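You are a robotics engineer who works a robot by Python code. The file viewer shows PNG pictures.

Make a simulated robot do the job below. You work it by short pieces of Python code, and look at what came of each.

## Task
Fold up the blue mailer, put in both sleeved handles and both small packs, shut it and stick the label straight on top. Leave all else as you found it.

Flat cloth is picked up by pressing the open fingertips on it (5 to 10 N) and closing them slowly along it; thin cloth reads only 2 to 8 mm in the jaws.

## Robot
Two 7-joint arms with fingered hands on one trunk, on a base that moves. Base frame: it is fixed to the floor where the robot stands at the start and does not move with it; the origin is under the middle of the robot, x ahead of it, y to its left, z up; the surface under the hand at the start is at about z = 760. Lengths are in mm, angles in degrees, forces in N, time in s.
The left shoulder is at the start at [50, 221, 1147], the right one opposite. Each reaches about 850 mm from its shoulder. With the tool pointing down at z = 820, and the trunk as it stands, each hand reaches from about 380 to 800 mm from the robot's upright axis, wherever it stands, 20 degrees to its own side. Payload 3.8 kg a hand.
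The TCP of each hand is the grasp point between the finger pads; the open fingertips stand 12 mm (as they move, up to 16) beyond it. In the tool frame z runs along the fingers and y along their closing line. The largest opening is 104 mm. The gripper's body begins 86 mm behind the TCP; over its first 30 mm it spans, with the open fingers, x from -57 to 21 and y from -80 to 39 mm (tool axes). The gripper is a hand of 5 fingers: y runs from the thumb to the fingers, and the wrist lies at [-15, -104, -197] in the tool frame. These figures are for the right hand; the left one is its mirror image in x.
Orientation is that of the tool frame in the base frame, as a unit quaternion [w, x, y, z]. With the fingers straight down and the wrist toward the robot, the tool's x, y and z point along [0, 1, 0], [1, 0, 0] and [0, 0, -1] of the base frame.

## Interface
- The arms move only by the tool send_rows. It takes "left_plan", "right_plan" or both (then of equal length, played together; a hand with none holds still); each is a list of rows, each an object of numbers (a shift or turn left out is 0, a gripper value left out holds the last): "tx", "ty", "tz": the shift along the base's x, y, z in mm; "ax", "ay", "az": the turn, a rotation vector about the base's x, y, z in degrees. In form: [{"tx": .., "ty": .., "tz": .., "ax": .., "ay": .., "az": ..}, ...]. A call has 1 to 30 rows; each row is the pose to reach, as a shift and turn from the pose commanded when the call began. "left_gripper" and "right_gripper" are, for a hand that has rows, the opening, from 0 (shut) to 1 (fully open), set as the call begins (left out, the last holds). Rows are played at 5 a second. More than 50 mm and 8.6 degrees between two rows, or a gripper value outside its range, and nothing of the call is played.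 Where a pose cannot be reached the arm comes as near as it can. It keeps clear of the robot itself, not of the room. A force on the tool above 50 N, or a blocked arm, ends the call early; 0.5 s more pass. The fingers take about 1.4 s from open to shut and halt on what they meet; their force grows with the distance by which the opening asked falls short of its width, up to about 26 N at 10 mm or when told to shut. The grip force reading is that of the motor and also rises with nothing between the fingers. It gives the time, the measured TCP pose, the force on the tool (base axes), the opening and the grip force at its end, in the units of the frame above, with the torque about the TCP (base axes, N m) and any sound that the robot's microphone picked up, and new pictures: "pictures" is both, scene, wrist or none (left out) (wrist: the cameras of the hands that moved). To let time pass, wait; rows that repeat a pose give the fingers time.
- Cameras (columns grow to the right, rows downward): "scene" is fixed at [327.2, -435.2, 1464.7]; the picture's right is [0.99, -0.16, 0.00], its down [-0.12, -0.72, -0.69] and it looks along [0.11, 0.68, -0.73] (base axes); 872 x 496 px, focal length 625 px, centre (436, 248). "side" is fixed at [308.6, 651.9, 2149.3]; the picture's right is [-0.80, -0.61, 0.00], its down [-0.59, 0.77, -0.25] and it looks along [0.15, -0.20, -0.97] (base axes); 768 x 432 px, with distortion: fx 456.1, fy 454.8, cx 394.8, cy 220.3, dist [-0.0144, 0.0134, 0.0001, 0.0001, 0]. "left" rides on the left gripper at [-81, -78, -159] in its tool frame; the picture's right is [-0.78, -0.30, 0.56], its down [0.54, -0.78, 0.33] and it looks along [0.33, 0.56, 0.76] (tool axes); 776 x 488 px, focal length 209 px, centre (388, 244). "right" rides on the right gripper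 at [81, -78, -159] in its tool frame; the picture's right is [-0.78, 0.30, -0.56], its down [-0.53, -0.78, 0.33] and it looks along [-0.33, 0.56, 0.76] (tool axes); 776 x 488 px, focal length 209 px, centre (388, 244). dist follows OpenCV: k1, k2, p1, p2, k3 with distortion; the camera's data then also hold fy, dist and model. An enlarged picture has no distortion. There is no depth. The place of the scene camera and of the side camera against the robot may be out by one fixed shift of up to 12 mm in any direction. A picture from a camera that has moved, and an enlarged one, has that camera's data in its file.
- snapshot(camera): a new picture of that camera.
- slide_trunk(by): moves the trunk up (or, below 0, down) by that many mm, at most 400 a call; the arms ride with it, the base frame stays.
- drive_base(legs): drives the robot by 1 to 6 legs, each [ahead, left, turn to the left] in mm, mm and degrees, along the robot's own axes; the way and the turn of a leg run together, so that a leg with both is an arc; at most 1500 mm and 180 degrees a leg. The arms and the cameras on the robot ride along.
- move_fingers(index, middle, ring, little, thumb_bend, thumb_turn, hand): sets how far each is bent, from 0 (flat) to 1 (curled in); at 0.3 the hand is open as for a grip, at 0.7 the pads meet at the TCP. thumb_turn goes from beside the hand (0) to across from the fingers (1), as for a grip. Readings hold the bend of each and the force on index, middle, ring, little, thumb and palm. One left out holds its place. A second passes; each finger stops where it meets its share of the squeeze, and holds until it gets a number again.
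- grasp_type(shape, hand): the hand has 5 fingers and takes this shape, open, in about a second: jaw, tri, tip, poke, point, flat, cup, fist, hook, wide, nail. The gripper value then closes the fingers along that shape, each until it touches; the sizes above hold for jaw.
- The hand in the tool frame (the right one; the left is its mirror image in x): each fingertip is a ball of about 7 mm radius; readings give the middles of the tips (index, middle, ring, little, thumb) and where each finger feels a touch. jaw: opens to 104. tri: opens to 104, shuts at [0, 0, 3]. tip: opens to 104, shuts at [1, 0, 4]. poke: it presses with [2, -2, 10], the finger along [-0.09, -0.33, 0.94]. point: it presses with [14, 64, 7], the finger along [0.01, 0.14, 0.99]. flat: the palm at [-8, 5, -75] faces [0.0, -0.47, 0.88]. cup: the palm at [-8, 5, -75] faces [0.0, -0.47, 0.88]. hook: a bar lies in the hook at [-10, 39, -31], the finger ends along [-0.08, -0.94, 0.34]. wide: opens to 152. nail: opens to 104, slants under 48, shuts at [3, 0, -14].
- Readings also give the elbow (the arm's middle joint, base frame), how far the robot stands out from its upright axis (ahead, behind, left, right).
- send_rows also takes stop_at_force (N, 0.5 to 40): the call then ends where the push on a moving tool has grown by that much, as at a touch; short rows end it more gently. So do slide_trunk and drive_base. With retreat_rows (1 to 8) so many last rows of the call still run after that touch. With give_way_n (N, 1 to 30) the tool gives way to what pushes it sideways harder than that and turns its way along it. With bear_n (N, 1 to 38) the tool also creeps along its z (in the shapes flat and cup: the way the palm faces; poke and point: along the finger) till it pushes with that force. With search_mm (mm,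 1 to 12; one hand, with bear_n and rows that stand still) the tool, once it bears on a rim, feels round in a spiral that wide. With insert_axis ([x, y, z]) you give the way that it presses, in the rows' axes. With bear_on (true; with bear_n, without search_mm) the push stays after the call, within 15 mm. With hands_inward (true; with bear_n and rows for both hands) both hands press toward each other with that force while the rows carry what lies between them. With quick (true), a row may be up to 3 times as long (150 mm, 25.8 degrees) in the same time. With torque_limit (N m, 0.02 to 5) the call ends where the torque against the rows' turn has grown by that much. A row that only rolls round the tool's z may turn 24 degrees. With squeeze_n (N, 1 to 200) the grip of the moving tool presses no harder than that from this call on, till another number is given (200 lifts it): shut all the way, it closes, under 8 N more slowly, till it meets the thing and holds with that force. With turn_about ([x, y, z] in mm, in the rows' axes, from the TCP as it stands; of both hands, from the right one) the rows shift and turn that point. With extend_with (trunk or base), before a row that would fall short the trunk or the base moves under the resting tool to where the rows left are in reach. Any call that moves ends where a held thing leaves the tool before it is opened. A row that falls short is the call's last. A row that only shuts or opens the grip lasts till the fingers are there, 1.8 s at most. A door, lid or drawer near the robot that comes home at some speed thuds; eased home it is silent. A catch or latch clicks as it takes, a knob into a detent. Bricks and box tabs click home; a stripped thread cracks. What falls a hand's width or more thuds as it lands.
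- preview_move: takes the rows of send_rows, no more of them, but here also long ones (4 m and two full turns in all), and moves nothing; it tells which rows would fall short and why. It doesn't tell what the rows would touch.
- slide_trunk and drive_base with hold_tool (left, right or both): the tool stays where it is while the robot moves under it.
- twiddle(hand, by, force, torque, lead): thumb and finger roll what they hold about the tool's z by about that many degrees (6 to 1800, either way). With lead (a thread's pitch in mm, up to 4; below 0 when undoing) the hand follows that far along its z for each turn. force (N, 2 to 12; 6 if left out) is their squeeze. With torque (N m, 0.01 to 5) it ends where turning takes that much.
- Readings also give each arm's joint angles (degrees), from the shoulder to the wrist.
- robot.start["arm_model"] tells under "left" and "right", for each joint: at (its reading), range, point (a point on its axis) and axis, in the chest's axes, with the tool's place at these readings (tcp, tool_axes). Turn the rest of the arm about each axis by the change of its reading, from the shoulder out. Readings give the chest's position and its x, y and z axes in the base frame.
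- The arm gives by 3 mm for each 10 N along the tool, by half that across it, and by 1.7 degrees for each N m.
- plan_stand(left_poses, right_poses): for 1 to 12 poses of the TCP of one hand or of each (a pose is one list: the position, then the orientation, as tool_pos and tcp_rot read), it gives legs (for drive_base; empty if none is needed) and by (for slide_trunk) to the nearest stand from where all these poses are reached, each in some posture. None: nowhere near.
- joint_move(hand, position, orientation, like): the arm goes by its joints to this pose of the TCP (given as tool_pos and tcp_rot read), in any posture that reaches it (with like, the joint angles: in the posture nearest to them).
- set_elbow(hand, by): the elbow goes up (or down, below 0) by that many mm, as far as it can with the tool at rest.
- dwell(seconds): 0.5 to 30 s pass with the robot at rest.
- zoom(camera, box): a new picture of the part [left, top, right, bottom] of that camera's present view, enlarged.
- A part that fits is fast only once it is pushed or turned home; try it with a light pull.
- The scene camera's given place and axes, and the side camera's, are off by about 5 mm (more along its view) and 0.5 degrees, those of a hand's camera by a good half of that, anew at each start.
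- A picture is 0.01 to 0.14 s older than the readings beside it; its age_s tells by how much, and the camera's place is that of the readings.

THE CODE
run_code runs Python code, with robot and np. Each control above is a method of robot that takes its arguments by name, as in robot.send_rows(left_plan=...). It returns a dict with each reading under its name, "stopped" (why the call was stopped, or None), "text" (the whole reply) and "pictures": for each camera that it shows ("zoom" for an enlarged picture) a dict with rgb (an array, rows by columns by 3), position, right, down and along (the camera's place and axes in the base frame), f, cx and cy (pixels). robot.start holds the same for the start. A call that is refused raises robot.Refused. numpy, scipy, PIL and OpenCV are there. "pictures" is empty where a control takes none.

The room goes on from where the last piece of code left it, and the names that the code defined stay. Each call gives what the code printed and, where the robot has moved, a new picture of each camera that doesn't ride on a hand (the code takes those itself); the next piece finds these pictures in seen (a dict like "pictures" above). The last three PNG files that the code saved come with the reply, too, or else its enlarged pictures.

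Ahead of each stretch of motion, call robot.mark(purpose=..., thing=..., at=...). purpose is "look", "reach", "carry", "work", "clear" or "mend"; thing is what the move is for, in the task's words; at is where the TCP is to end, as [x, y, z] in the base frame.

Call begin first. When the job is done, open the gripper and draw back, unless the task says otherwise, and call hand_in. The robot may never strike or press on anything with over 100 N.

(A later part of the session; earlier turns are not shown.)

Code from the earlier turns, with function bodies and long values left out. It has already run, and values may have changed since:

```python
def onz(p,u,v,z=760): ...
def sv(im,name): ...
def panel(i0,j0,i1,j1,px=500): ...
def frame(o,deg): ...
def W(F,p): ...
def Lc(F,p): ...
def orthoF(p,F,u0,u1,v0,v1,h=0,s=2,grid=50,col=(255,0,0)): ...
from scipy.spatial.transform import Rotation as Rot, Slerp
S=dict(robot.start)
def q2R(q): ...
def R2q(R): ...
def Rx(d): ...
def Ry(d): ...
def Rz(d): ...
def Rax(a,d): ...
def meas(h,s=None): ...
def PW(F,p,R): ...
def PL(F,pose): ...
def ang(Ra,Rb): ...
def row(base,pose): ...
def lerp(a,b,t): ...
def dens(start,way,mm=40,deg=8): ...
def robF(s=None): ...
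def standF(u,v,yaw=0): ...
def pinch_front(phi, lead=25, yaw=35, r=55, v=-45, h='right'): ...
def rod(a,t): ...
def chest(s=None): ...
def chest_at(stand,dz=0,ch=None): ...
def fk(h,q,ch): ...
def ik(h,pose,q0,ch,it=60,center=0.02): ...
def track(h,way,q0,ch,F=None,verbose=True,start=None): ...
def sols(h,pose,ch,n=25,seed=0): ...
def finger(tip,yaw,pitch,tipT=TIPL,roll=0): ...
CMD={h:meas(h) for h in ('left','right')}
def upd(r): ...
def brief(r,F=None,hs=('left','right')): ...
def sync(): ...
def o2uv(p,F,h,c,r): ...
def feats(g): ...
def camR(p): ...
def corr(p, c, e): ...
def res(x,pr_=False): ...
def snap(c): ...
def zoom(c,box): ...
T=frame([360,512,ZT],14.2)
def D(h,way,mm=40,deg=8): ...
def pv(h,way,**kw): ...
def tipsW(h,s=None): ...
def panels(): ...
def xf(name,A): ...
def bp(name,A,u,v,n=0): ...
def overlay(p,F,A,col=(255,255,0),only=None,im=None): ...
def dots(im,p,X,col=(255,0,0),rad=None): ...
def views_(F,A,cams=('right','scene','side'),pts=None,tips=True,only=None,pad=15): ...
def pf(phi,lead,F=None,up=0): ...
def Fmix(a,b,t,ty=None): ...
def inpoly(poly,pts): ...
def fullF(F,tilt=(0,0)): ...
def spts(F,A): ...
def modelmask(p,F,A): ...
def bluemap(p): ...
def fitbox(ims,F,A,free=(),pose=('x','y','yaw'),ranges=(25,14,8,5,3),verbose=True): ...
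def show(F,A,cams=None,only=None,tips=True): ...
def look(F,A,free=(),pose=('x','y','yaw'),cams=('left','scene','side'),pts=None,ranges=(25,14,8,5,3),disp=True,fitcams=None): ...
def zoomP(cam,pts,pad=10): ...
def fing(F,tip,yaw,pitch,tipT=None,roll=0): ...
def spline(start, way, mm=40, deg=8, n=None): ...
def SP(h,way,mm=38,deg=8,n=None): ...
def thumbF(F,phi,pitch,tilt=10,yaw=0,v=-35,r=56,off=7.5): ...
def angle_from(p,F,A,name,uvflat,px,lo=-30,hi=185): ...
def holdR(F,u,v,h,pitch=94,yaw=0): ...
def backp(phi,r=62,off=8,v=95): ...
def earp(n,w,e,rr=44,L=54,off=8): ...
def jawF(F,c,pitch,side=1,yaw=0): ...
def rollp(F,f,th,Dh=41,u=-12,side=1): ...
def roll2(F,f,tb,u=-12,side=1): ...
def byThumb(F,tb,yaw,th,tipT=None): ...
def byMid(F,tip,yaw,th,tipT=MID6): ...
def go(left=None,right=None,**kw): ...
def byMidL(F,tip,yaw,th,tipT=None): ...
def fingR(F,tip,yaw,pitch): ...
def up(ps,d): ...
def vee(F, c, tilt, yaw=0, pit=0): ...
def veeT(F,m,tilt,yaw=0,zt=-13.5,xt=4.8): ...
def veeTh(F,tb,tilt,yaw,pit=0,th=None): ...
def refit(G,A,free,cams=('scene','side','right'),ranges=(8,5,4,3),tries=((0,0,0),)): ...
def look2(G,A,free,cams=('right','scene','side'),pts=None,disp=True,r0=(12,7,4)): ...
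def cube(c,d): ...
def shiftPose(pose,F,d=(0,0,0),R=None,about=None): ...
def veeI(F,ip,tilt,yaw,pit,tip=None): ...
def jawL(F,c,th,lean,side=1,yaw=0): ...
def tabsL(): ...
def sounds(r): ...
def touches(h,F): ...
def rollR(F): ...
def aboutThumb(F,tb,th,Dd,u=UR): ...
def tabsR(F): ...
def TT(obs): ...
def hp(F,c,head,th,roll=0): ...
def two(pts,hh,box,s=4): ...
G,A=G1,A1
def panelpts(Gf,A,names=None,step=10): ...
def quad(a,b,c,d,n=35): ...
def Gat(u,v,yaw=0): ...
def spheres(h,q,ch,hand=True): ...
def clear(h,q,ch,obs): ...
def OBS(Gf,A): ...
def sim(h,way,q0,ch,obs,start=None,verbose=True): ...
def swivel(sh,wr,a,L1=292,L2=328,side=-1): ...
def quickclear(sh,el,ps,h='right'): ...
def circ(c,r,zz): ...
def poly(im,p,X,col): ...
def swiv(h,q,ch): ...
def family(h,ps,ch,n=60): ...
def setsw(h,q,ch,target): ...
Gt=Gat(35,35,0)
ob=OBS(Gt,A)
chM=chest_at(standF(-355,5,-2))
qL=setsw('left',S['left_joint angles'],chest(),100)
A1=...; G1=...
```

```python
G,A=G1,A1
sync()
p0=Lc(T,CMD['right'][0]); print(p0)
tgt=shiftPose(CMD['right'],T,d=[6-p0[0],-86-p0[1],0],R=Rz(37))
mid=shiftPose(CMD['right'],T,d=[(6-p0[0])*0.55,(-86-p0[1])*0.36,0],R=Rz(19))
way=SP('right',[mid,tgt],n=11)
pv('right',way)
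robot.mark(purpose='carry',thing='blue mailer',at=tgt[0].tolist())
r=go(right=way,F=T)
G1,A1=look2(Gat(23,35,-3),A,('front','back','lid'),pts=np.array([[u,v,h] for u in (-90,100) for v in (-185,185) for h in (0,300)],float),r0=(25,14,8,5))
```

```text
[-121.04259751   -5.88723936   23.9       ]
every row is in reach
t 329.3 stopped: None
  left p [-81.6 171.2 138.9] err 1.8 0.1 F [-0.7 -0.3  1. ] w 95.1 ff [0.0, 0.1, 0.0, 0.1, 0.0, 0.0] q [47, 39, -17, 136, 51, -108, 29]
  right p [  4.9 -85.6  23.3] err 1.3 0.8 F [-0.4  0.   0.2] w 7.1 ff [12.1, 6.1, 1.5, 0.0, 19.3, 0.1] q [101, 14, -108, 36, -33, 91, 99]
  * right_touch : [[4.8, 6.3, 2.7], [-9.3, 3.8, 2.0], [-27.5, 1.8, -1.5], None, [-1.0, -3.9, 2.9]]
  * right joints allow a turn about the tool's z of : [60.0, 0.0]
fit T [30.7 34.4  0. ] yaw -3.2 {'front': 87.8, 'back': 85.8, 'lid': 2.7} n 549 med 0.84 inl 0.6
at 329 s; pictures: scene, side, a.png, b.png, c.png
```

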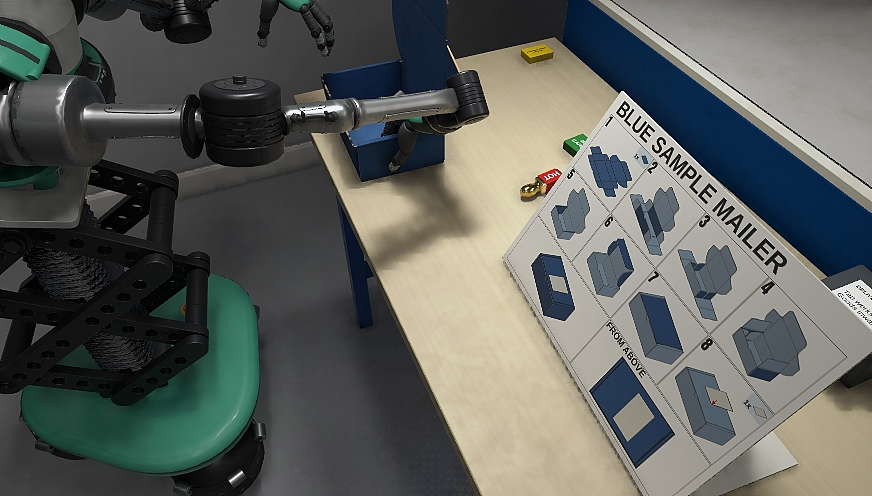

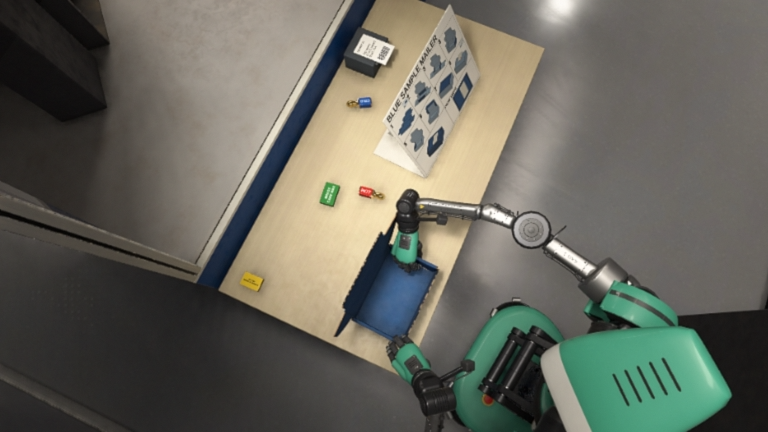

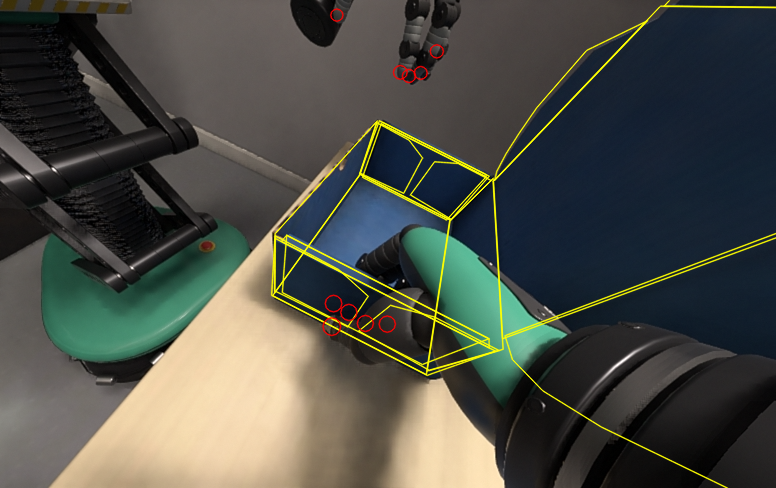

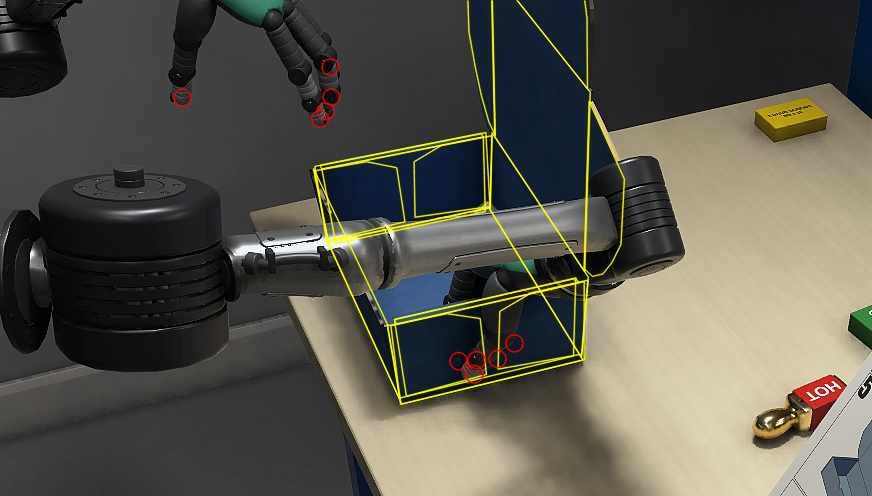

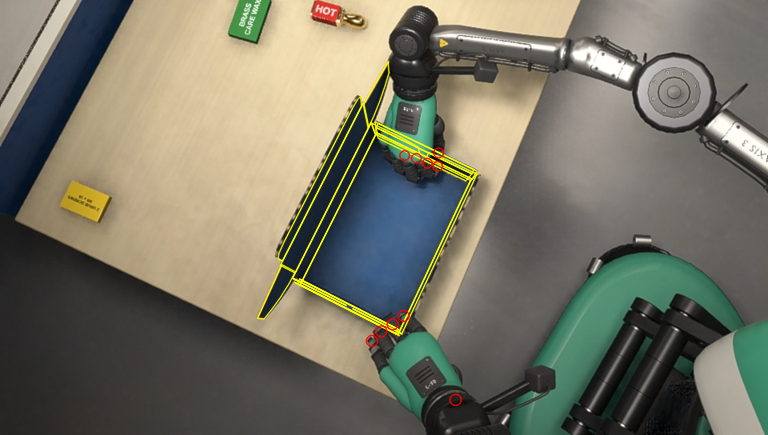

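```python
G,A=G1,A1; ob=OBS(G,A)
RF=robF(); Cst=(-310,-545,-10.3); SC=standF(*Cst); chC=chest_at(SC)
c0=CMD['right']
w1=shiftPose(c0,G,d=[-3,0,35],R=Ry(-8))
w2=shiftPose(c0,G,d=[-8,-2,85],R=Ry(-18))
w3=hp(G,[-70,-170,150],70,80)
trR=hp(RF,[450,-320,170+762],25,72)
o=sim('right',[w1,w2,w3,trR],S['right_joint angles'],chest(),ob); print([swiv('right',q,chest()) for q in o])
trL=hp(RF,[450,400,245+762],5,70)
q=ik('left',trL,qL,chest(),center=0.1)[0]; qLt=setsw('left',q,chest(),105); print(qLt.round(),Lc(T,fk('left',qLt,chest())[2][3]).round())
pre=PW(SC,*PL(RF,trL)); print(Lc(T,pre[0]).round())
way=[pre,hp(T,[360,-255,215],-10,74),hp(T,[410,-370,140],-45,77),hp(T,[382,-495,75],-70,79),hp(T,[374,-509.5,17],-70,80)]
o=sim('left',way,qLt,chC,ob); print([swiv('left',x,chC) for x in o])
```

```text
[ 107   24 -105   56  -38   81  103] err 0/0 elb [-247 -280  296] {'box': (11, 'wr')}
[111  34 -99  72 -46  75 108] err 0/0 elb [-276 -320  318] {'box': (34, 'wr')}
[113  61 -95 103 -54  55 134] err 0/0 elb [-386 -405  315] {'box': (68, 'hb')}
[ 57 123 -47 135 -60  20 165] err 0/0 elb [-628 -377  407] {}
[103, 98, 92, 112]
[ 73. 126. -46. 136.  85. -37.  37.] [-499.  564.  392.]
[ 204. -232.  245.]
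[ 75 124 -48 136  84 -39  36] err 0/0 elb [-263  -75  381] {}
[ 67  79 -35 104  68 -60  23] err 0/0 elb [-70 -79 268] {'box': (49, 'fa'), 'stand': (68, 'cam')}
[ 73  54 -40  79  85 -62 -23] err 0/0 elb [  19 -155  214] {'box': (7, 'fa'), 'stand': (18, 'cam'), 'part': (53, 'hb')}
[ 74  38 -45  70  90 -67 -44] err 0/0 elb [  54 -223  187] {'box': (9, 'fa'), 'stand': (15, 'cam'), 'part': (58, 'hb')}
[ 69  36 -46  70  88 -62 -45] err 0/0 elb [  47 -230  165] {'box': (30, 'el'), 'stand': (35, 'fa'), 'table': (57, 'hb')}
[102, 74, 60, 56, 57]
at 329 s; pictures: none, as the robot has not moved
```

```python
trR=hp(RF,[470,-300,170+762],30,72)
robot.mark(purpose='clear',thing='blue mailer',at=trR[0].tolist())
way=[c0]*3+SP('right',[w1,w2,w3,trR],mm=42)
r=go(right=way,right_gripper=0.5,F=T)
print(Lc(T,np.array(S['right_elbow'])).round(),swiv('right',S['right_joint angles'],chest()))
trL=hp(RF,[470,400,245+762],5,74)
q=ik('left',trL,qL,chest(),center=0.1)[0]; qLt=setsw('left',q,chest(),112); print(qLt.round(),Lc(T,fk('left',qLt,chest())[2][3]).round())
# the hand's way if the joints go straight there
q0=np.array(S['left_joint angles'])
for qq in (qLt, setsw('left',ik('left',trL,[120,60,-110,125,70,-50,60],chest(),center=0)[0],chest(),112)):
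    print(qq.round(),[Lc(T,fk('left',q0+(qq-q0)*t,chest())[0]).round().astype(int).tolist() for t in (0.15,.3,.5,.75)])
G1,A1=look2(G,A,('front','back','lid'),cams=('scene','side'),pts=np.array([[u,v,h] for u in (-90,100) for v in (-185,185) for h in (0,300)],float),disp=False)
```

```text
t 335.6 stopped: None
  left p [-80.9 171.  136.6] err 3.2 0.2 F [-0.8  0.3 -0.2] w 95.1 ff [0.0, 0.0, 0.0, 0.0, 0.0, 0.0] q [47, 39, -17, 137, 51, -108, 29]
  right p [-137.5 -281.5  168.8] err 2.2 0.6 F [-0.7 -0.4 -0.8] w 51.2 ff [0.1, 0.0, 0.0, 0.0, 0.0, 0.1] q [48, 118, -39, 132, -56, 20, 160]
  * right joints allow a turn about the tool's z of : [20.0, -350.0]
[-601. -391.  407.] 113
[ 56. 126. -33. 130.  91. -36.  37.] [-469.  556.  428.]
[ 56. 126. -33. 130.  91. -36.  37.] [[-64, 196, 136], [-49, 225, 137], [-33, 270, 147], [-18, 336, 181]]
[ 57. 126. -34. 130.  90. -37.  37.] [[-64, 196, 136], [-49, 225, 137], [-33, 270, 148], [-18, 335, 181]]
fit T [29.8 34.4  0. ] yaw -2.6 {'front': 87.2, 'back': 86.5, 'lid': 1.8} n 430 med 0.74 inl 0.68
at 336 s; pictures: scene, side, 975_zoom.png, 977_zoom.png
```

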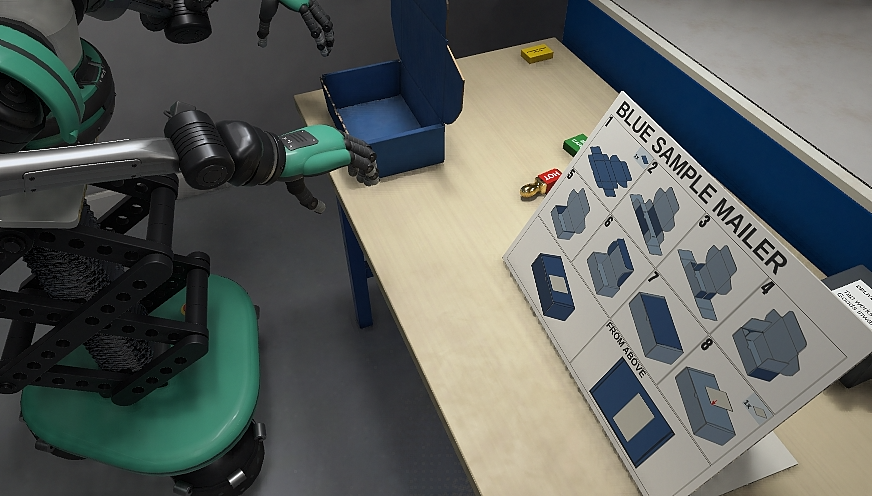

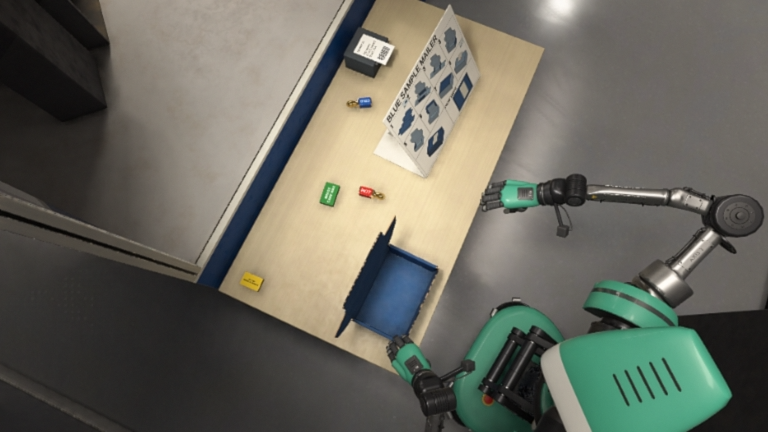

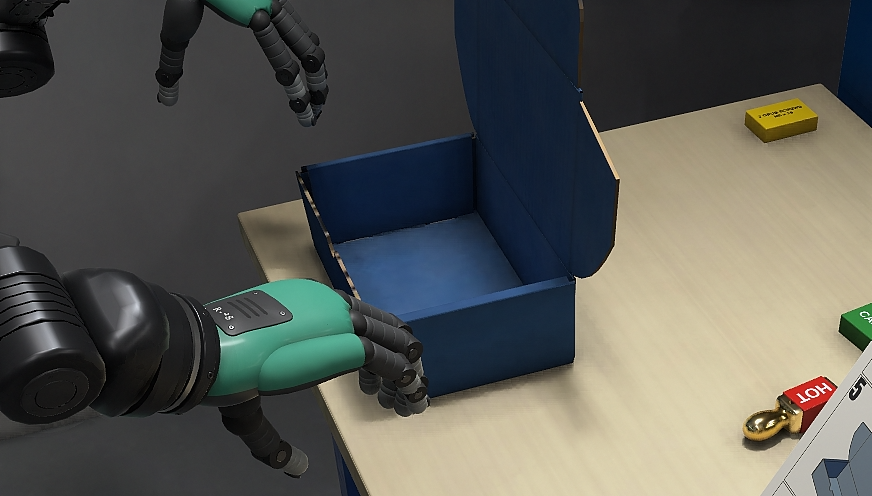

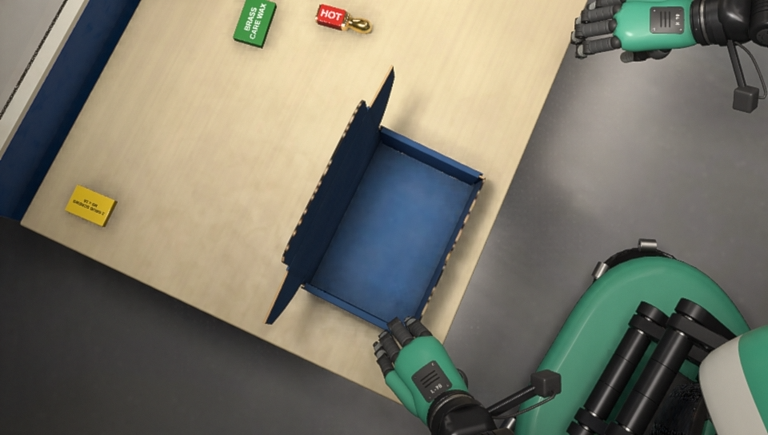

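```python
G,A=G1,A1; ob=OBS(G,A)
def quat(R):
    x,y,z,w=Rot.from_matrix(R).as_quat(); return [float(w),float(x),float(y),float(z)]
def legs_to(pts):
    f=robF(); out=[]
    for (u,v,yaw) in pts:
        s=standF(u,v,yaw); d=Lc(f,s['o']); t=(s['deg']-f['deg']+180)%360-180
        if abs(t)>1e-3:   # way and turn run together along the robot's own axes: an arc
            a=np.radians(t); M=np.array([[np.sin(a),-(1-np.cos(a))],[1-np.cos(a),np.sin(a)]])/a; d[:2]=np.linalg.solve(M,d[:2])
        out.append([float(d[0]),float(d[1]),float(t)]); f=s
    return out
def where(): 
    f=robF(); print('base T',Lc(T,f['o'])[:2].round(1),round(f['deg']-T['deg'],1),'elbows',[(Lc(T,np.array(S[h+'_elbow'])).round().astype(int).tolist(),swiv(h,S[h+'_joint angles'],chest())) for h in ('left','right')])
robot.mark(purpose='reach',thing='sleeved handle COLD',at=W(T,[374,-509.5,17]).tolist())
r=upd(robot.joint_move(hand='left',position=trL[0].tolist(),orientation=quat(trL[1]),like=qLt.tolist())); sync(); brief(r,T); where()
print(legs_to([(-545,-520,-10.3),(-312,-562,-10.3)]))
```

```text
t 339.3 stopped: None
  left p [ -9.  407.1 243.8] err 0.0 0.0 F [-0.2 -0.3 -0.2] w 95.1 ff [0.0, 0.0, 0.0, 0.0, 0.0, 0.1] q [58, 126, -34, 130, 90, -37, 36]
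  right p [-136.1 -282.7  168.9] err 0.0 0.0 F [-0.7  0.9  0.5] w 51.2 ff [0.0, 0.1, 0.0, 0.1, 0.0, 0.0] q [48, 119, -38, 132, -55, 20, 159]
base T [-544.5   97.6] -10.3 elbows [([-468, 559, 423], 111), ([-598, -389, 408], 113)]
[[109.92778605508676, -607.7883459062311, 0.0], [236.75490687340186, 0.33774452890067264, 0.0]]
at 339 s; pictures: scene, side
```

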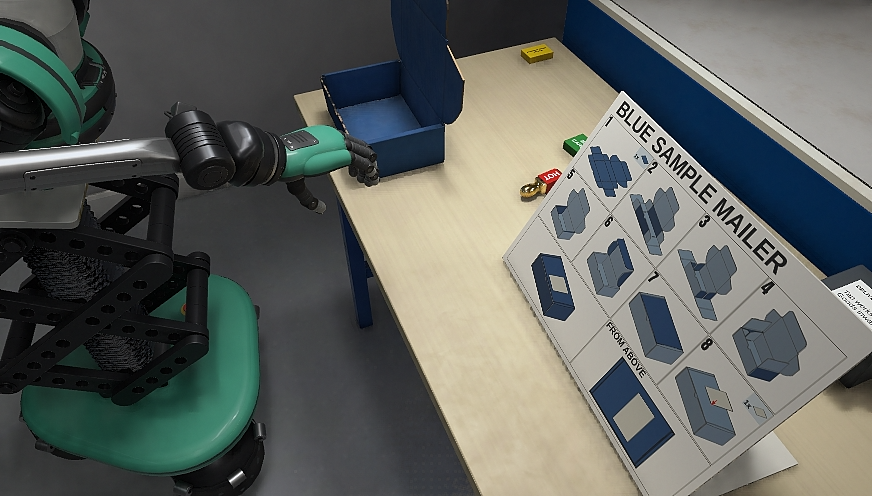

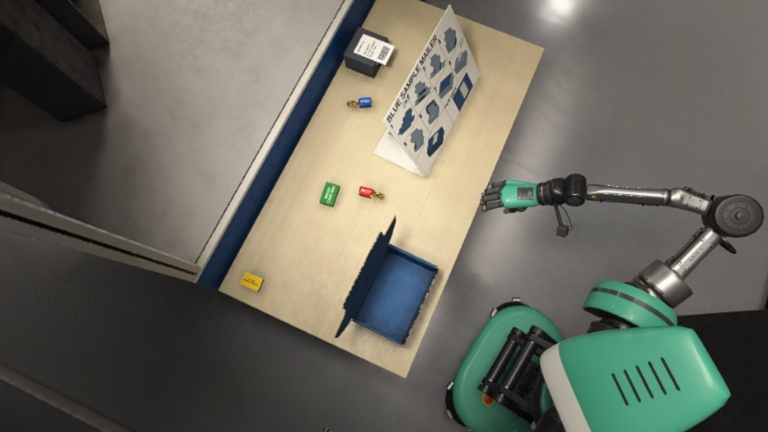

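```python
r=upd(robot.drive_base(legs=legs_to([(-545,-520,-10.3),(-312,-562,-10.3)]))); sync(); brief(r,T); where()
p=snap('left'); sv(p['rgb'],'a.png')
```

```text
t 346.9 stopped: None
  left p [ 225.2 -257.3  245.7] err 0.0 0.0 F [-0.1  0.   0.1] w 95.1 ff [0.1, 0.0, 0.0, 0.1, 0.0, 0.0] q [58, 126, -34, 130, 90, -37, 36]
  right p [ 100.7 -946.   169. ] err 0.0 0.0 F [0.2 0.1 0.5] w 51.2 ff [0.0, 0.0, 0.0, 0.0, 0.1, 0.1] q [48, 119, -38, 132, -55, 20, 159]
base T [-307.6 -574.2] -9.9 elbows [([-234, -108, 421], 111), ([-362, -1054, 408], 113)]
at 347 s; pictures: scene, side, a.png
```

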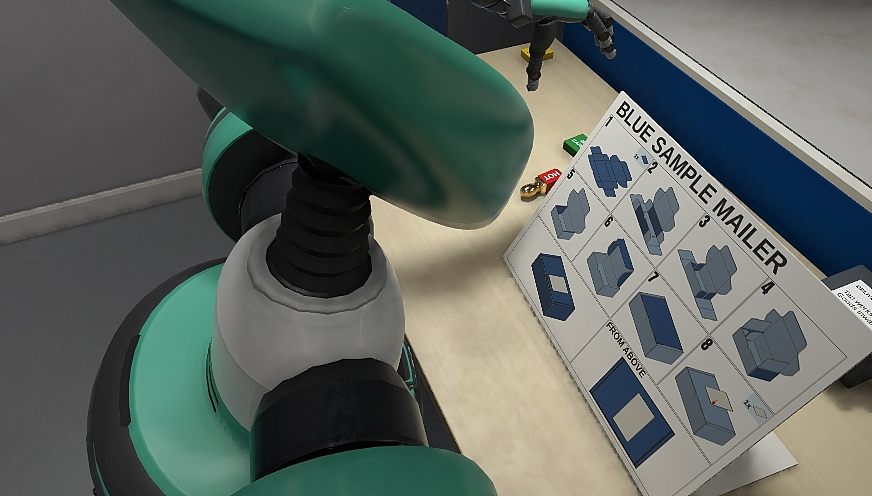

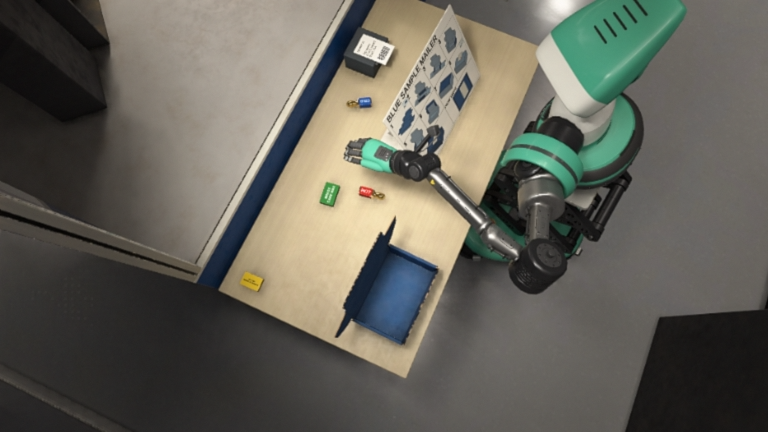

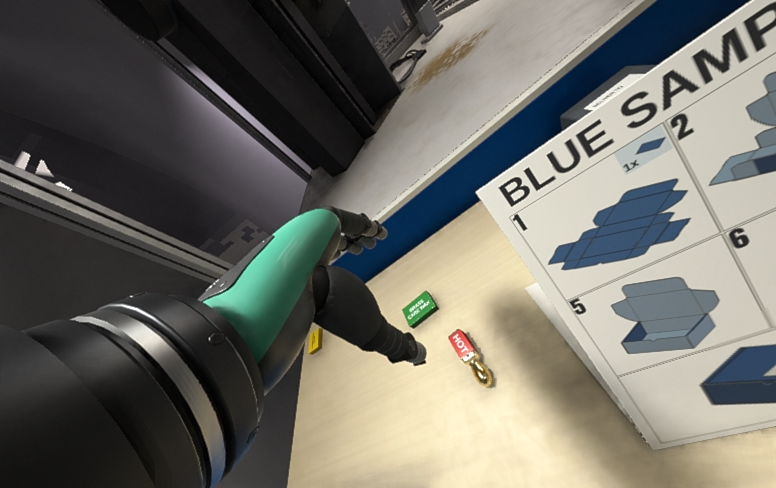

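```python
pl=snap('left'); im=pl['rgb'].copy()
dots(im,pl,W(T,np.array([(232,-358,266),(86,-352,0),(275,-363,0),(239,-227,26),(344,-176,17.5)],float)),rad=5); sv(im,'a.png')
ch=chest(); q0=S['left_joint angles']
way=[hp(T,[370,-285,250],-15,80),hp(T,[425,-410,190],-45,86),hp(T,[405,-470,95],-62,83),hp(T,[376,-508,50],-68,80),hp(T,[374,-509.5,17],-68,80)]
o=sim('left',way,q0,ch,ob); print([swiv('left',x,ch) for x in o])
for ps in way: print(Lc(T,ps[0]+ps[1]@np.array([-81,-78,-159])).round(),Lc(T,ps[0]+ps[1]@np.array([15,-104,-197])).round(),Lc(T,ps[0]+ps[1]@np.array([43,35,-15])).round())
pv('left',SP('left',way))
```

```text
[ -7 116  26  93 105 -44  13] err 0/0 elb [ -69 -127  412] {}
[-48 133  59  66 129 -51 -28] err 0/0 elb [  41 -208  379] {'part': (29, 'hb')}
[-62 135  65  67 137 -45 -49] err 0/0 elb [  61 -220  331] {'stand': (41, 'cam'), 'part': (36, 'hb')}
[-64 135  60  73 147 -38 -60] err 0/0 elb [  63 -222  323] {'stand': (19, 'fa'), 'part': (66, 'hb')}
[-64 138  53  72 157 -34 -68] err 0/0 elb [  69 -233  321] {'stand': (20, 'fa'), 'table': (57, 'hb')}
[108, 109, 108, 112, 119]
[ 248. -336.  393.] [ 242. -235.  426.] [ 412. -252.  271.]
[ 305. -404.  343.] [ 353. -316.  379.] [ 479. -404.  207.]
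[ 288. -423.  243.] [ 359. -351.  278.] [ 458. -479.  114.]
[ 262. -442.  193.] [ 339. -376.  226.] [ 428. -521.   71.]
[ 260. -443.  160.] [ 337. -377.  193.] [ 426. -523.   38.]
every row is in reach
at 350 s; pictures: scene, side, a.png
```

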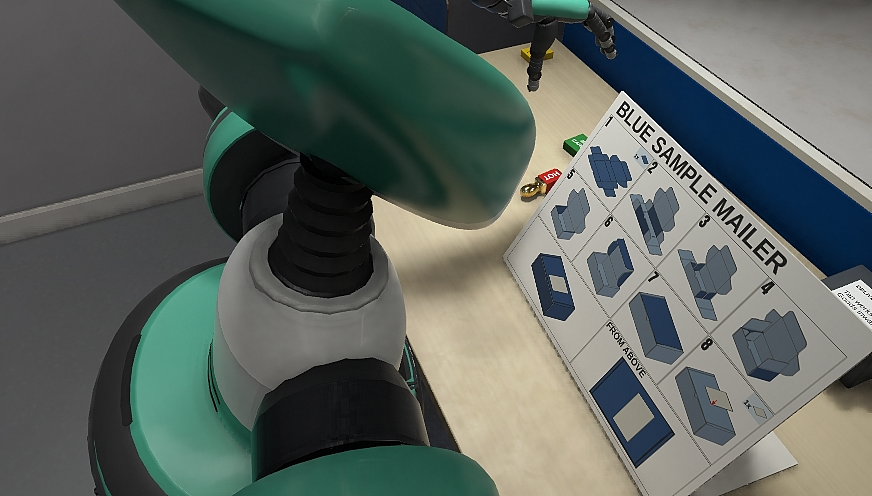

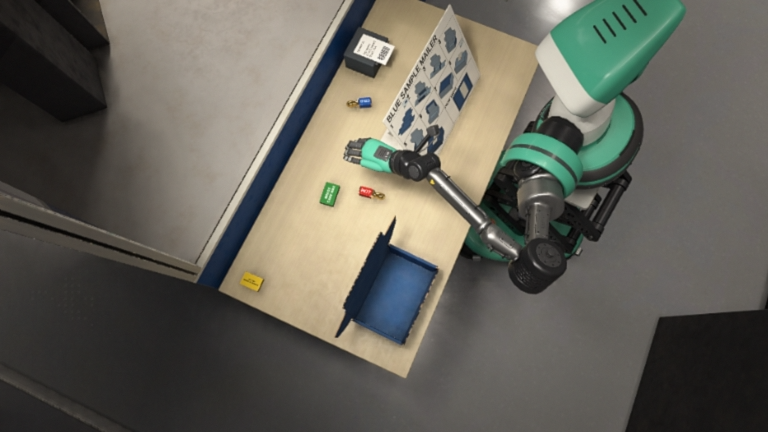

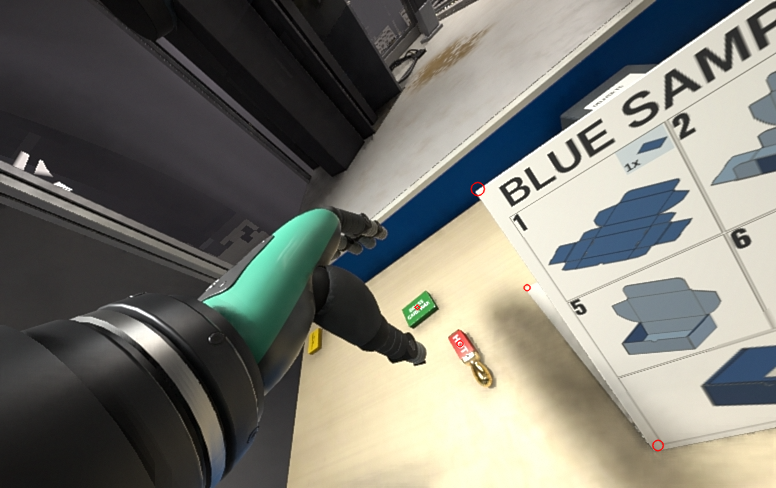

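```python
way=SP('left',[hp(T,[368,-285,250],-15,80),hp(T,[420,-405,195],-45,85),hp(T,[403,-470,100],-66,81)],mm=40)
r=go(left=way,left_gripper=0.47,F=T); where()
print(clear('left',S['left_joint angles'],chest(),ob))
zl=zoomP('left',W(T,cube([385,-505,12],60)),8)
sv(orthoF(zl,T,320,460,-570,-440,h=26.5,s=5,grid=20),'a.png')
p=snap('left'); sv(p['rgb'],'b.png')
```

```text
t 354.4 stopped: None
  left p [ 406.7 -468.1  100.2] err 4.2 0.2 F [-0.4  0.4  0.1] w 48.1 ff [0.0, 0.1, 0.1, 0.0, 0.0, 0.1] q [-61, 135, 62, 65, 146, -47, -58]
  right p [ 102.5 -945.6  168.7] err 1.8 0.2 F [-0.2  0.   0.5] w 51.2 ff [0.1, 0.0, 0.1, 0.1, 0.1, 0.0] q [48, 119, -38, 132, -55, 20, 159]
  * left joints allow a turn about the tool's z of : [20.0, -40.0]
base T [-307.7 -574.2] -9.9 elbows [([65, -221, 337], 110), ([-362, -1054, 408], 113)]
{'box': (98, 'el'), 'stand': (40, 'cam'), 'disp': (145, 'hb'), 'table': (140, 'hb'), 'part': (52, 'hb')}
at 354 s; pictures: scene, side, a.png, b.png
```

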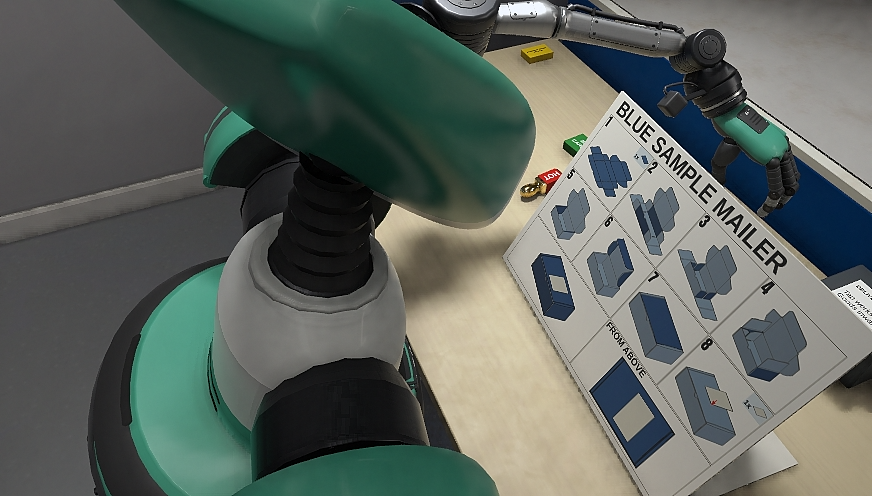

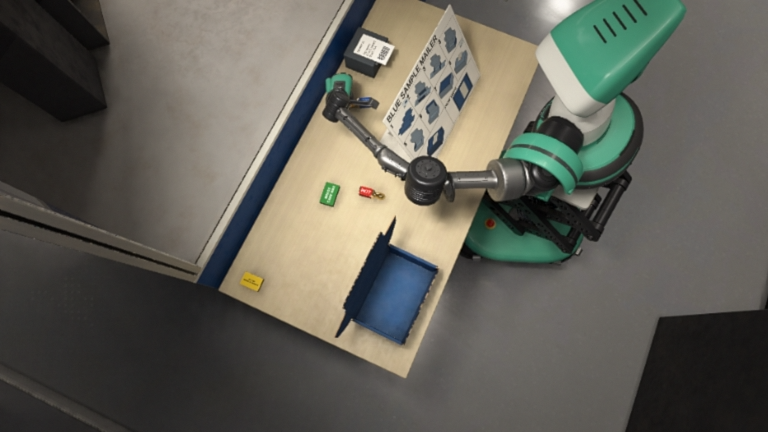

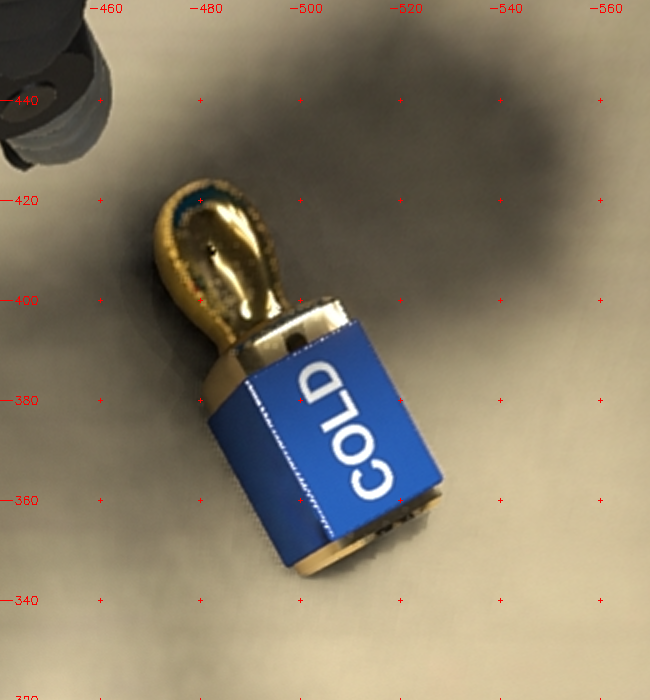

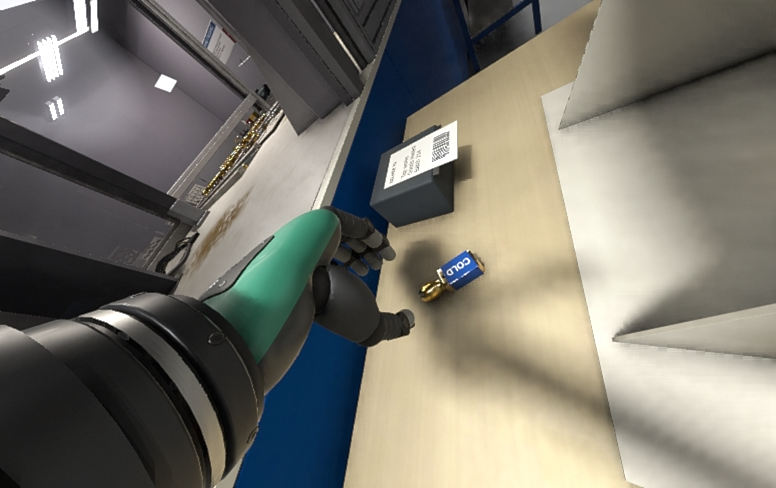

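```python
pl=snap('left')
t1=Lc(T,onz(pl,613,338,765)); t2=Lc(T,onz(pl,560,127,765)); print(t1.round(),t2.round())
def onplaneT(p,px,py,n,c):
    o=Lc(T,np.array(p['position'])); d=Lc(T,onz(p,px,py,500))-o; n=np.array(n,float); return o+d*((np.array(c)-o)@n)/(d@n)
nn=np.array([0.072,0.997,0])
print('far brace edge',onplaneT(pl,602,0,nn,t2).round(),onplaneT(pl,580,66,nn,t2).round())
print('near brace',onplaneT(pl,776,357,nn,t1).round(),onplaneT(pl,776,305,nn,t1).round())
LAB1=zoom('left',[360,100,490,240]); sv(LAB1['rgb'],'a.png')
z=zoom('left',[500,0,776,488]); sv(z['rgb'],'b.png')
sv(orthoF(LAB1,T,330,500,-750,-600,h=77,s=4,grid=20),'c.png')
```

```text
[ 263. -443.    3.] [ 244. -696.    3.]
far brace edge [ 211. -694.  115.] [ 225. -695.   68.]
near brace [ 194. -438.   -8.] [ 231. -441.  107.]
at 354 s; pictures: a.png, b.png, c.png
```

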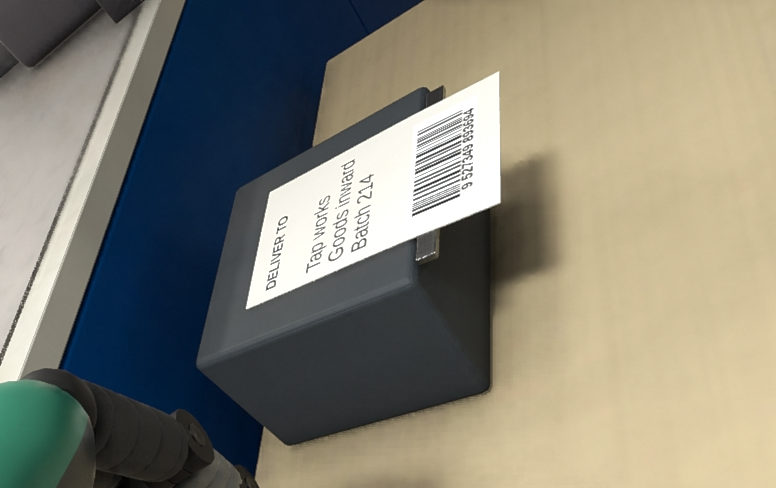

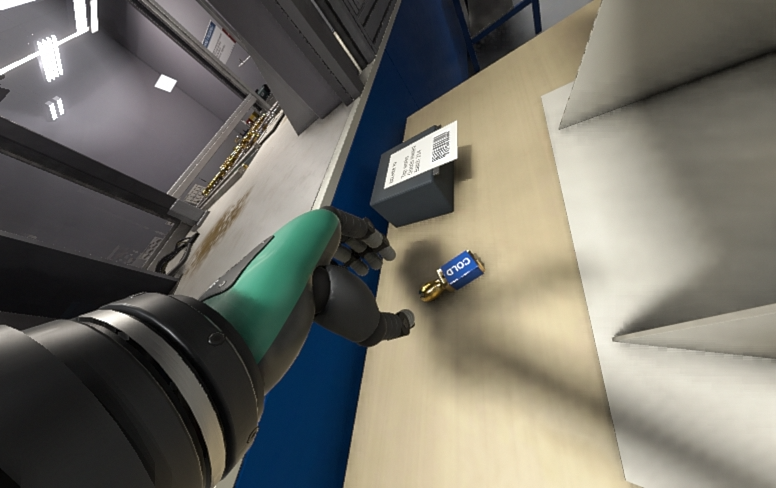

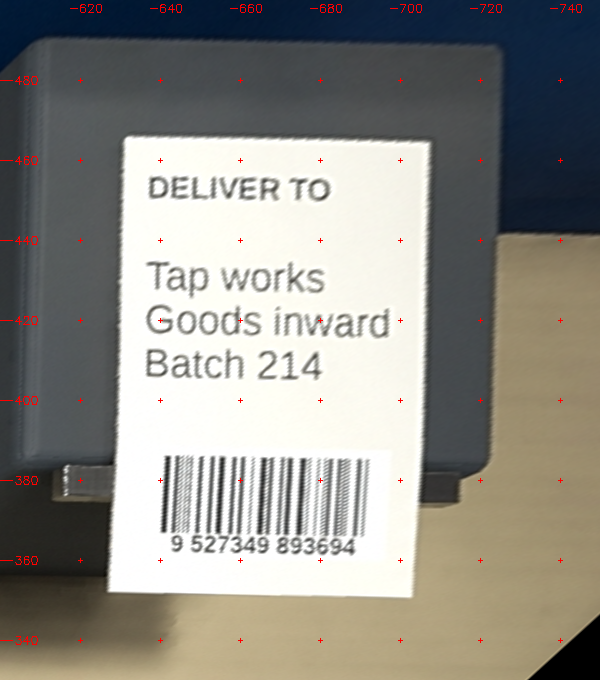

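```python
print(S['left_fingertips'])
gc=hp(T,[375,-508.5,21],-72,81)
tp=np.array(S['left_fingertips']); print(Lc(T,gc[0]+tp@gc[1].T).round(1))
way=[hp(T,[380,-504,55],-72,81),gc]
o=sim('left',way,S['left_joint angles'],chest(),ob); print([swiv('left',x,chest()) for x in o])
print(Lc(T,gc[0]+gc[1]@np.array([-81,-78,-159])).round())
```

```text
[[-5.8, 31.3, 3.4], [11.4, 30.3, 4.0], [27.0, 31.8, -0.5], [42.6, 34.3, -11.5], [0.0, -31.7, 3.4]]
[[ 379.2 -540.2   22.5]
 [ 395.3 -534.    21.8]
 [ 410.4 -530.    26.5]
 [ 425.4 -525.8   37.7]
 [ 365.5 -479.2   12.7]]
[-64 137  60  69 150 -43 -65] err 0/0 elb [  69 -232  323] {'stand': (25, 'fa'), 'part': (64, 'hb')}
[-64 140  53  69 158 -39 -72] err 0/0 elb [  73 -241  321] {'stand': (20, 'fa'), 'table': (61, 'hb')}
[113, 119]
[ 266. -437.  166.]
at 354 s; pictures: none, as the robot has not moved
```

```python
gc=hp(T,[374,-509,18.5],-72,81)
way=SP('left',[hp(T,[380,-504,55],-72,81),gc],mm=20)
r=go(left=way,stop_at_force=None,F=T) if False else go(left=way,F=T)
where(); print(clear('left',S['left_joint angles'],chest(),ob))
print(Lc(T,tipsW('left')).round(1))
z=zoomP('left',W(T,cube([385,-505,20],50)),8); im=z['rgb'].copy(); sv(im,'a.png')
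```

```text
t 356.2 stopped: None
  left p [ 375.3 -509.2   18. ] err 1.4 0.2 F [-0.2 -0.1 -0.3] w 48.1 ff [0.0, 0.0, 0.0, 0.1, 0.0, 0.1] q [-68, 139, 58, 68, 152, -39, -69]
  right p [ 102.7 -945.7  168.3] err 2.1 0.3 F [ 0.2 -0.5  0.2] w 51.2 ff [0.0, 0.0, 0.0, 0.1, 0.1, 0.0] q [47, 118, -38, 132, -55, 19, 159]
  * left joints allow a turn about the tool's z of : [10.0, -30.0]
base T [-307.8 -574.1] -9.9 elbows [([77, -236, 310], 115), ([-361, -1054, 410], 113)]
{'box': (84, 'el'), 'stand': (22, 'fa'), 'disp': (75, 'hb'), 'table': (59, 'hb'), 'part': (80, 'hb')}
[[ 379.6 -540.9   19.5]
 [ 395.6 -534.7   18.8]
 [ 410.7 -530.5   23.5]
 [ 425.7 -526.4   34.8]
 [ 365.7 -480.     9.7]]
at 356 s; pictures: scene, side, a.png
```

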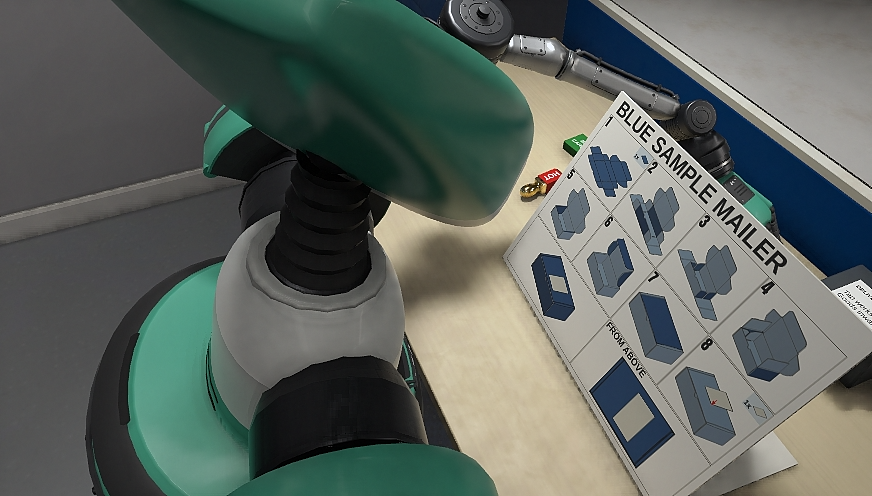

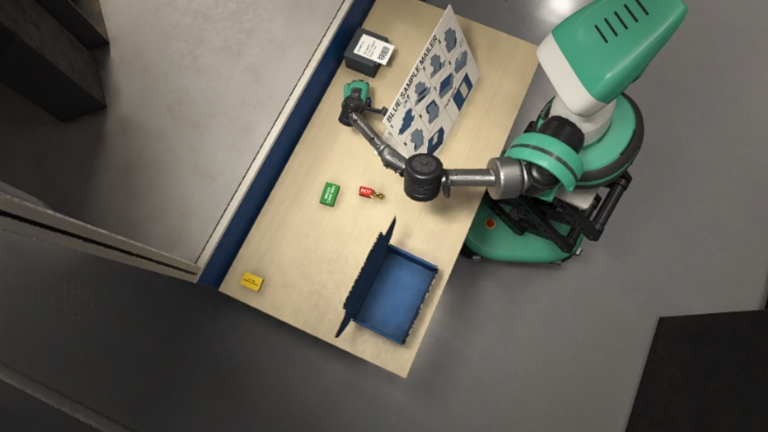

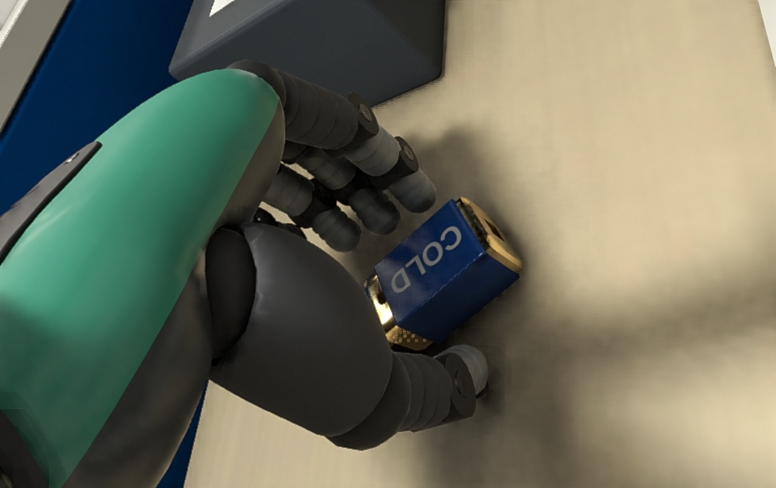

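```python
r=go(left=[CMD['left']],left_gripper=0.0,squeeze_n=16,F=T); touches('left',T); print(S['left_fingertips'],S['left_grip_force'])
z=zoomP('left',W(T,cube([385,-505,20],50)),8); sv(z['rgb'],'a.png')
```

```text
t 357.7 stopped: None
  left p [ 375.2 -509.5   17.8] err 1.5 0.2 F [ 0.1  0.3 -0.1] w 23.5 ff [4.7, 2.9, 1.0, 0.1, 8.9, 0.0] q [-68, 139, 58, 68, 152, -39, -69]
  right p [ 102.9 -945.5  168.2] err 2.4 0.3 F [-0.4  0.9  0.2] w 51.2 ff [0.1, 0.0, 0.0, 0.0, 0.1, 0.0] q [47, 118, -38, 132, -55, 19, 159]
  * left_mean force : [0.26, 0.06, -0.12]
  * left_touch : [[-6.9, 15.0, 2.6], [9.7, 12.4, 2.6], [25.5, 8.7, 0.4], None, [0.2, -13.5, 4.6]]
  * right_mean force : [-0.18, 0.23, 0.11]
  * left joints allow a turn about the tool's z of : [10.0, -30.0]
left touch [[373.4, -526.1, 17.6], [388.3, -518.5, 17.2], [402.1, -509.8, 18.8], None, [371.4, -497.5, 11.1]]
[[-5.1, 19.7, 4.0], [10.3, 16.9, 4.6], [26.2, 14.2, 0.4], [41.7, 14.9, -12.9], [-1.4, -19.1, 4.0]] 15.7
at 358 s; pictures: scene, side, a.png
```

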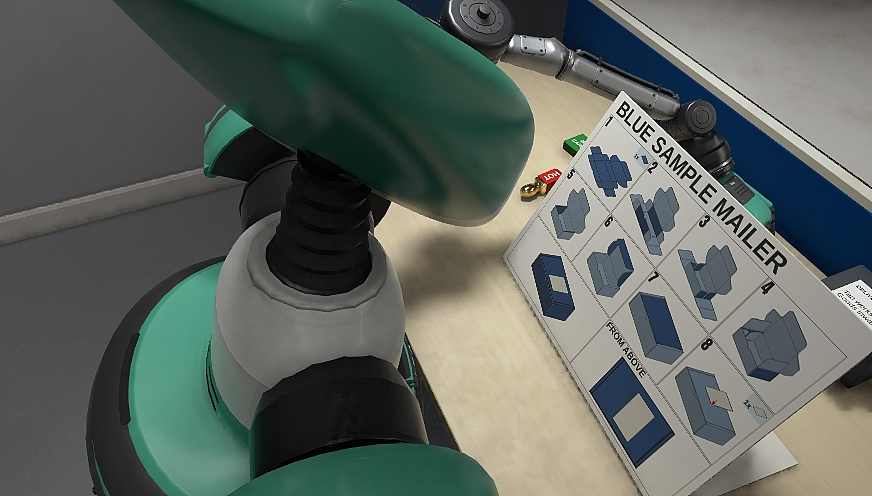

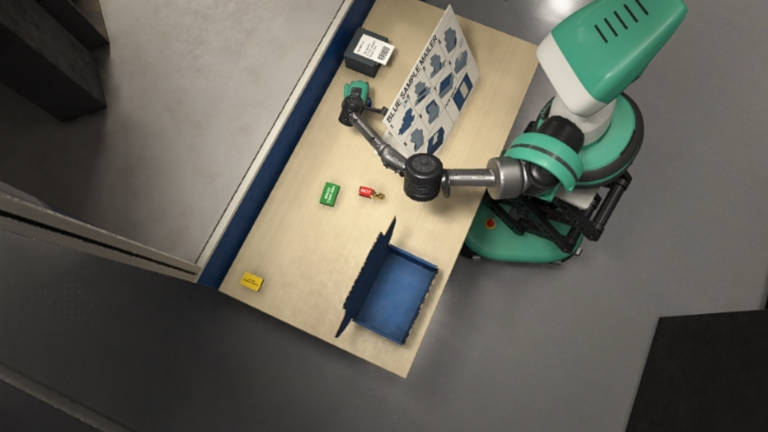

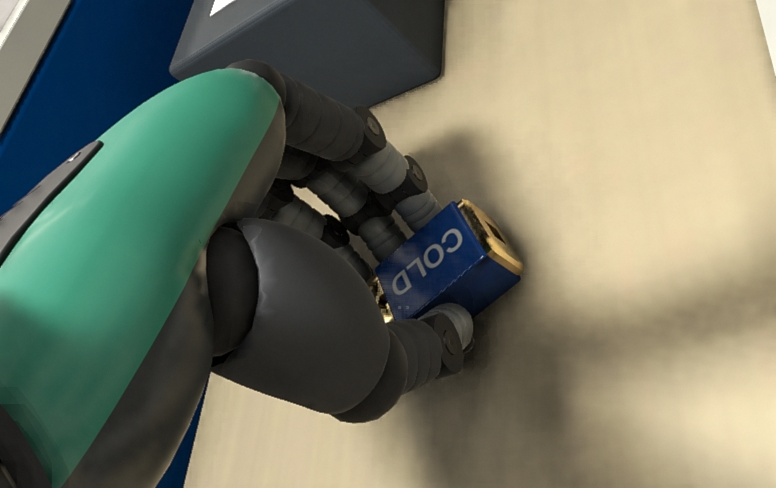

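```python
pm,Rm=meas('left'); coldT=(Rm.T@(W(T,[374,-509,12.5])-pm), Rm.T@T['R']@Rz(28)); print(coldT[0].round(1))
robot.mark(purpose='carry',thing='sleeved handle COLD',at=W(G,[-10,-72,18]).tolist())
way=[hp(T,[374,-509,24],-72,81),hp(T,[376,-507,38],-72,81),hp(T,[380,-504,55],-72,81)]
r=go(left=way,squeeze_n=28,F=T); print(S['left_fingertips'],S['left_grip_force'],S['left_ft_torque'])
z=zoomP('left',W(T,cube([390,-500,56],50)),8); sv(z['rgb'],'a.png')
```

```text
[-1.  -1.7  5.1]
t 358.8 stopped: None
  left p [ 380.  -506.6   53.6] err 3.0 0.3 F [-0.3 -0.4 -2.2] w 18.5 ff [13.4, 7.0, 3.1, 0.0, 23.1, 0.1] q [-64, 138, 58, 68, 151, -42, -66]
  right p [ 102.8 -945.7  168.3] err 2.2 0.3 F [-0.2 -0.4 -0.1] w 51.2 ff [0.0, 0.0, 0.0, 0.0, 0.0, 0.0] q [47, 118, -38, 132, -55, 19, 159]
  * left_touch : [[-7.1, 15.6, 3.7], [9.1, 13.2, 4.1], [24.0, 10.0, -0.1], None, [0.3, -12.5, 4.6]]
  * left joints allow a turn about the tool's z of : [20.0, -30.0]
[[-6.8, 20.4, 4.0], [10.2, 17.5, 4.0], [28.0, 13.4, -0.1], [42.1, 14.3, -12.6], [-0.8, -16.9, 2.9]] 25.9 [0.03, 0.01, 0.0]
at 359 s; pictures: scene, side, a.png
```

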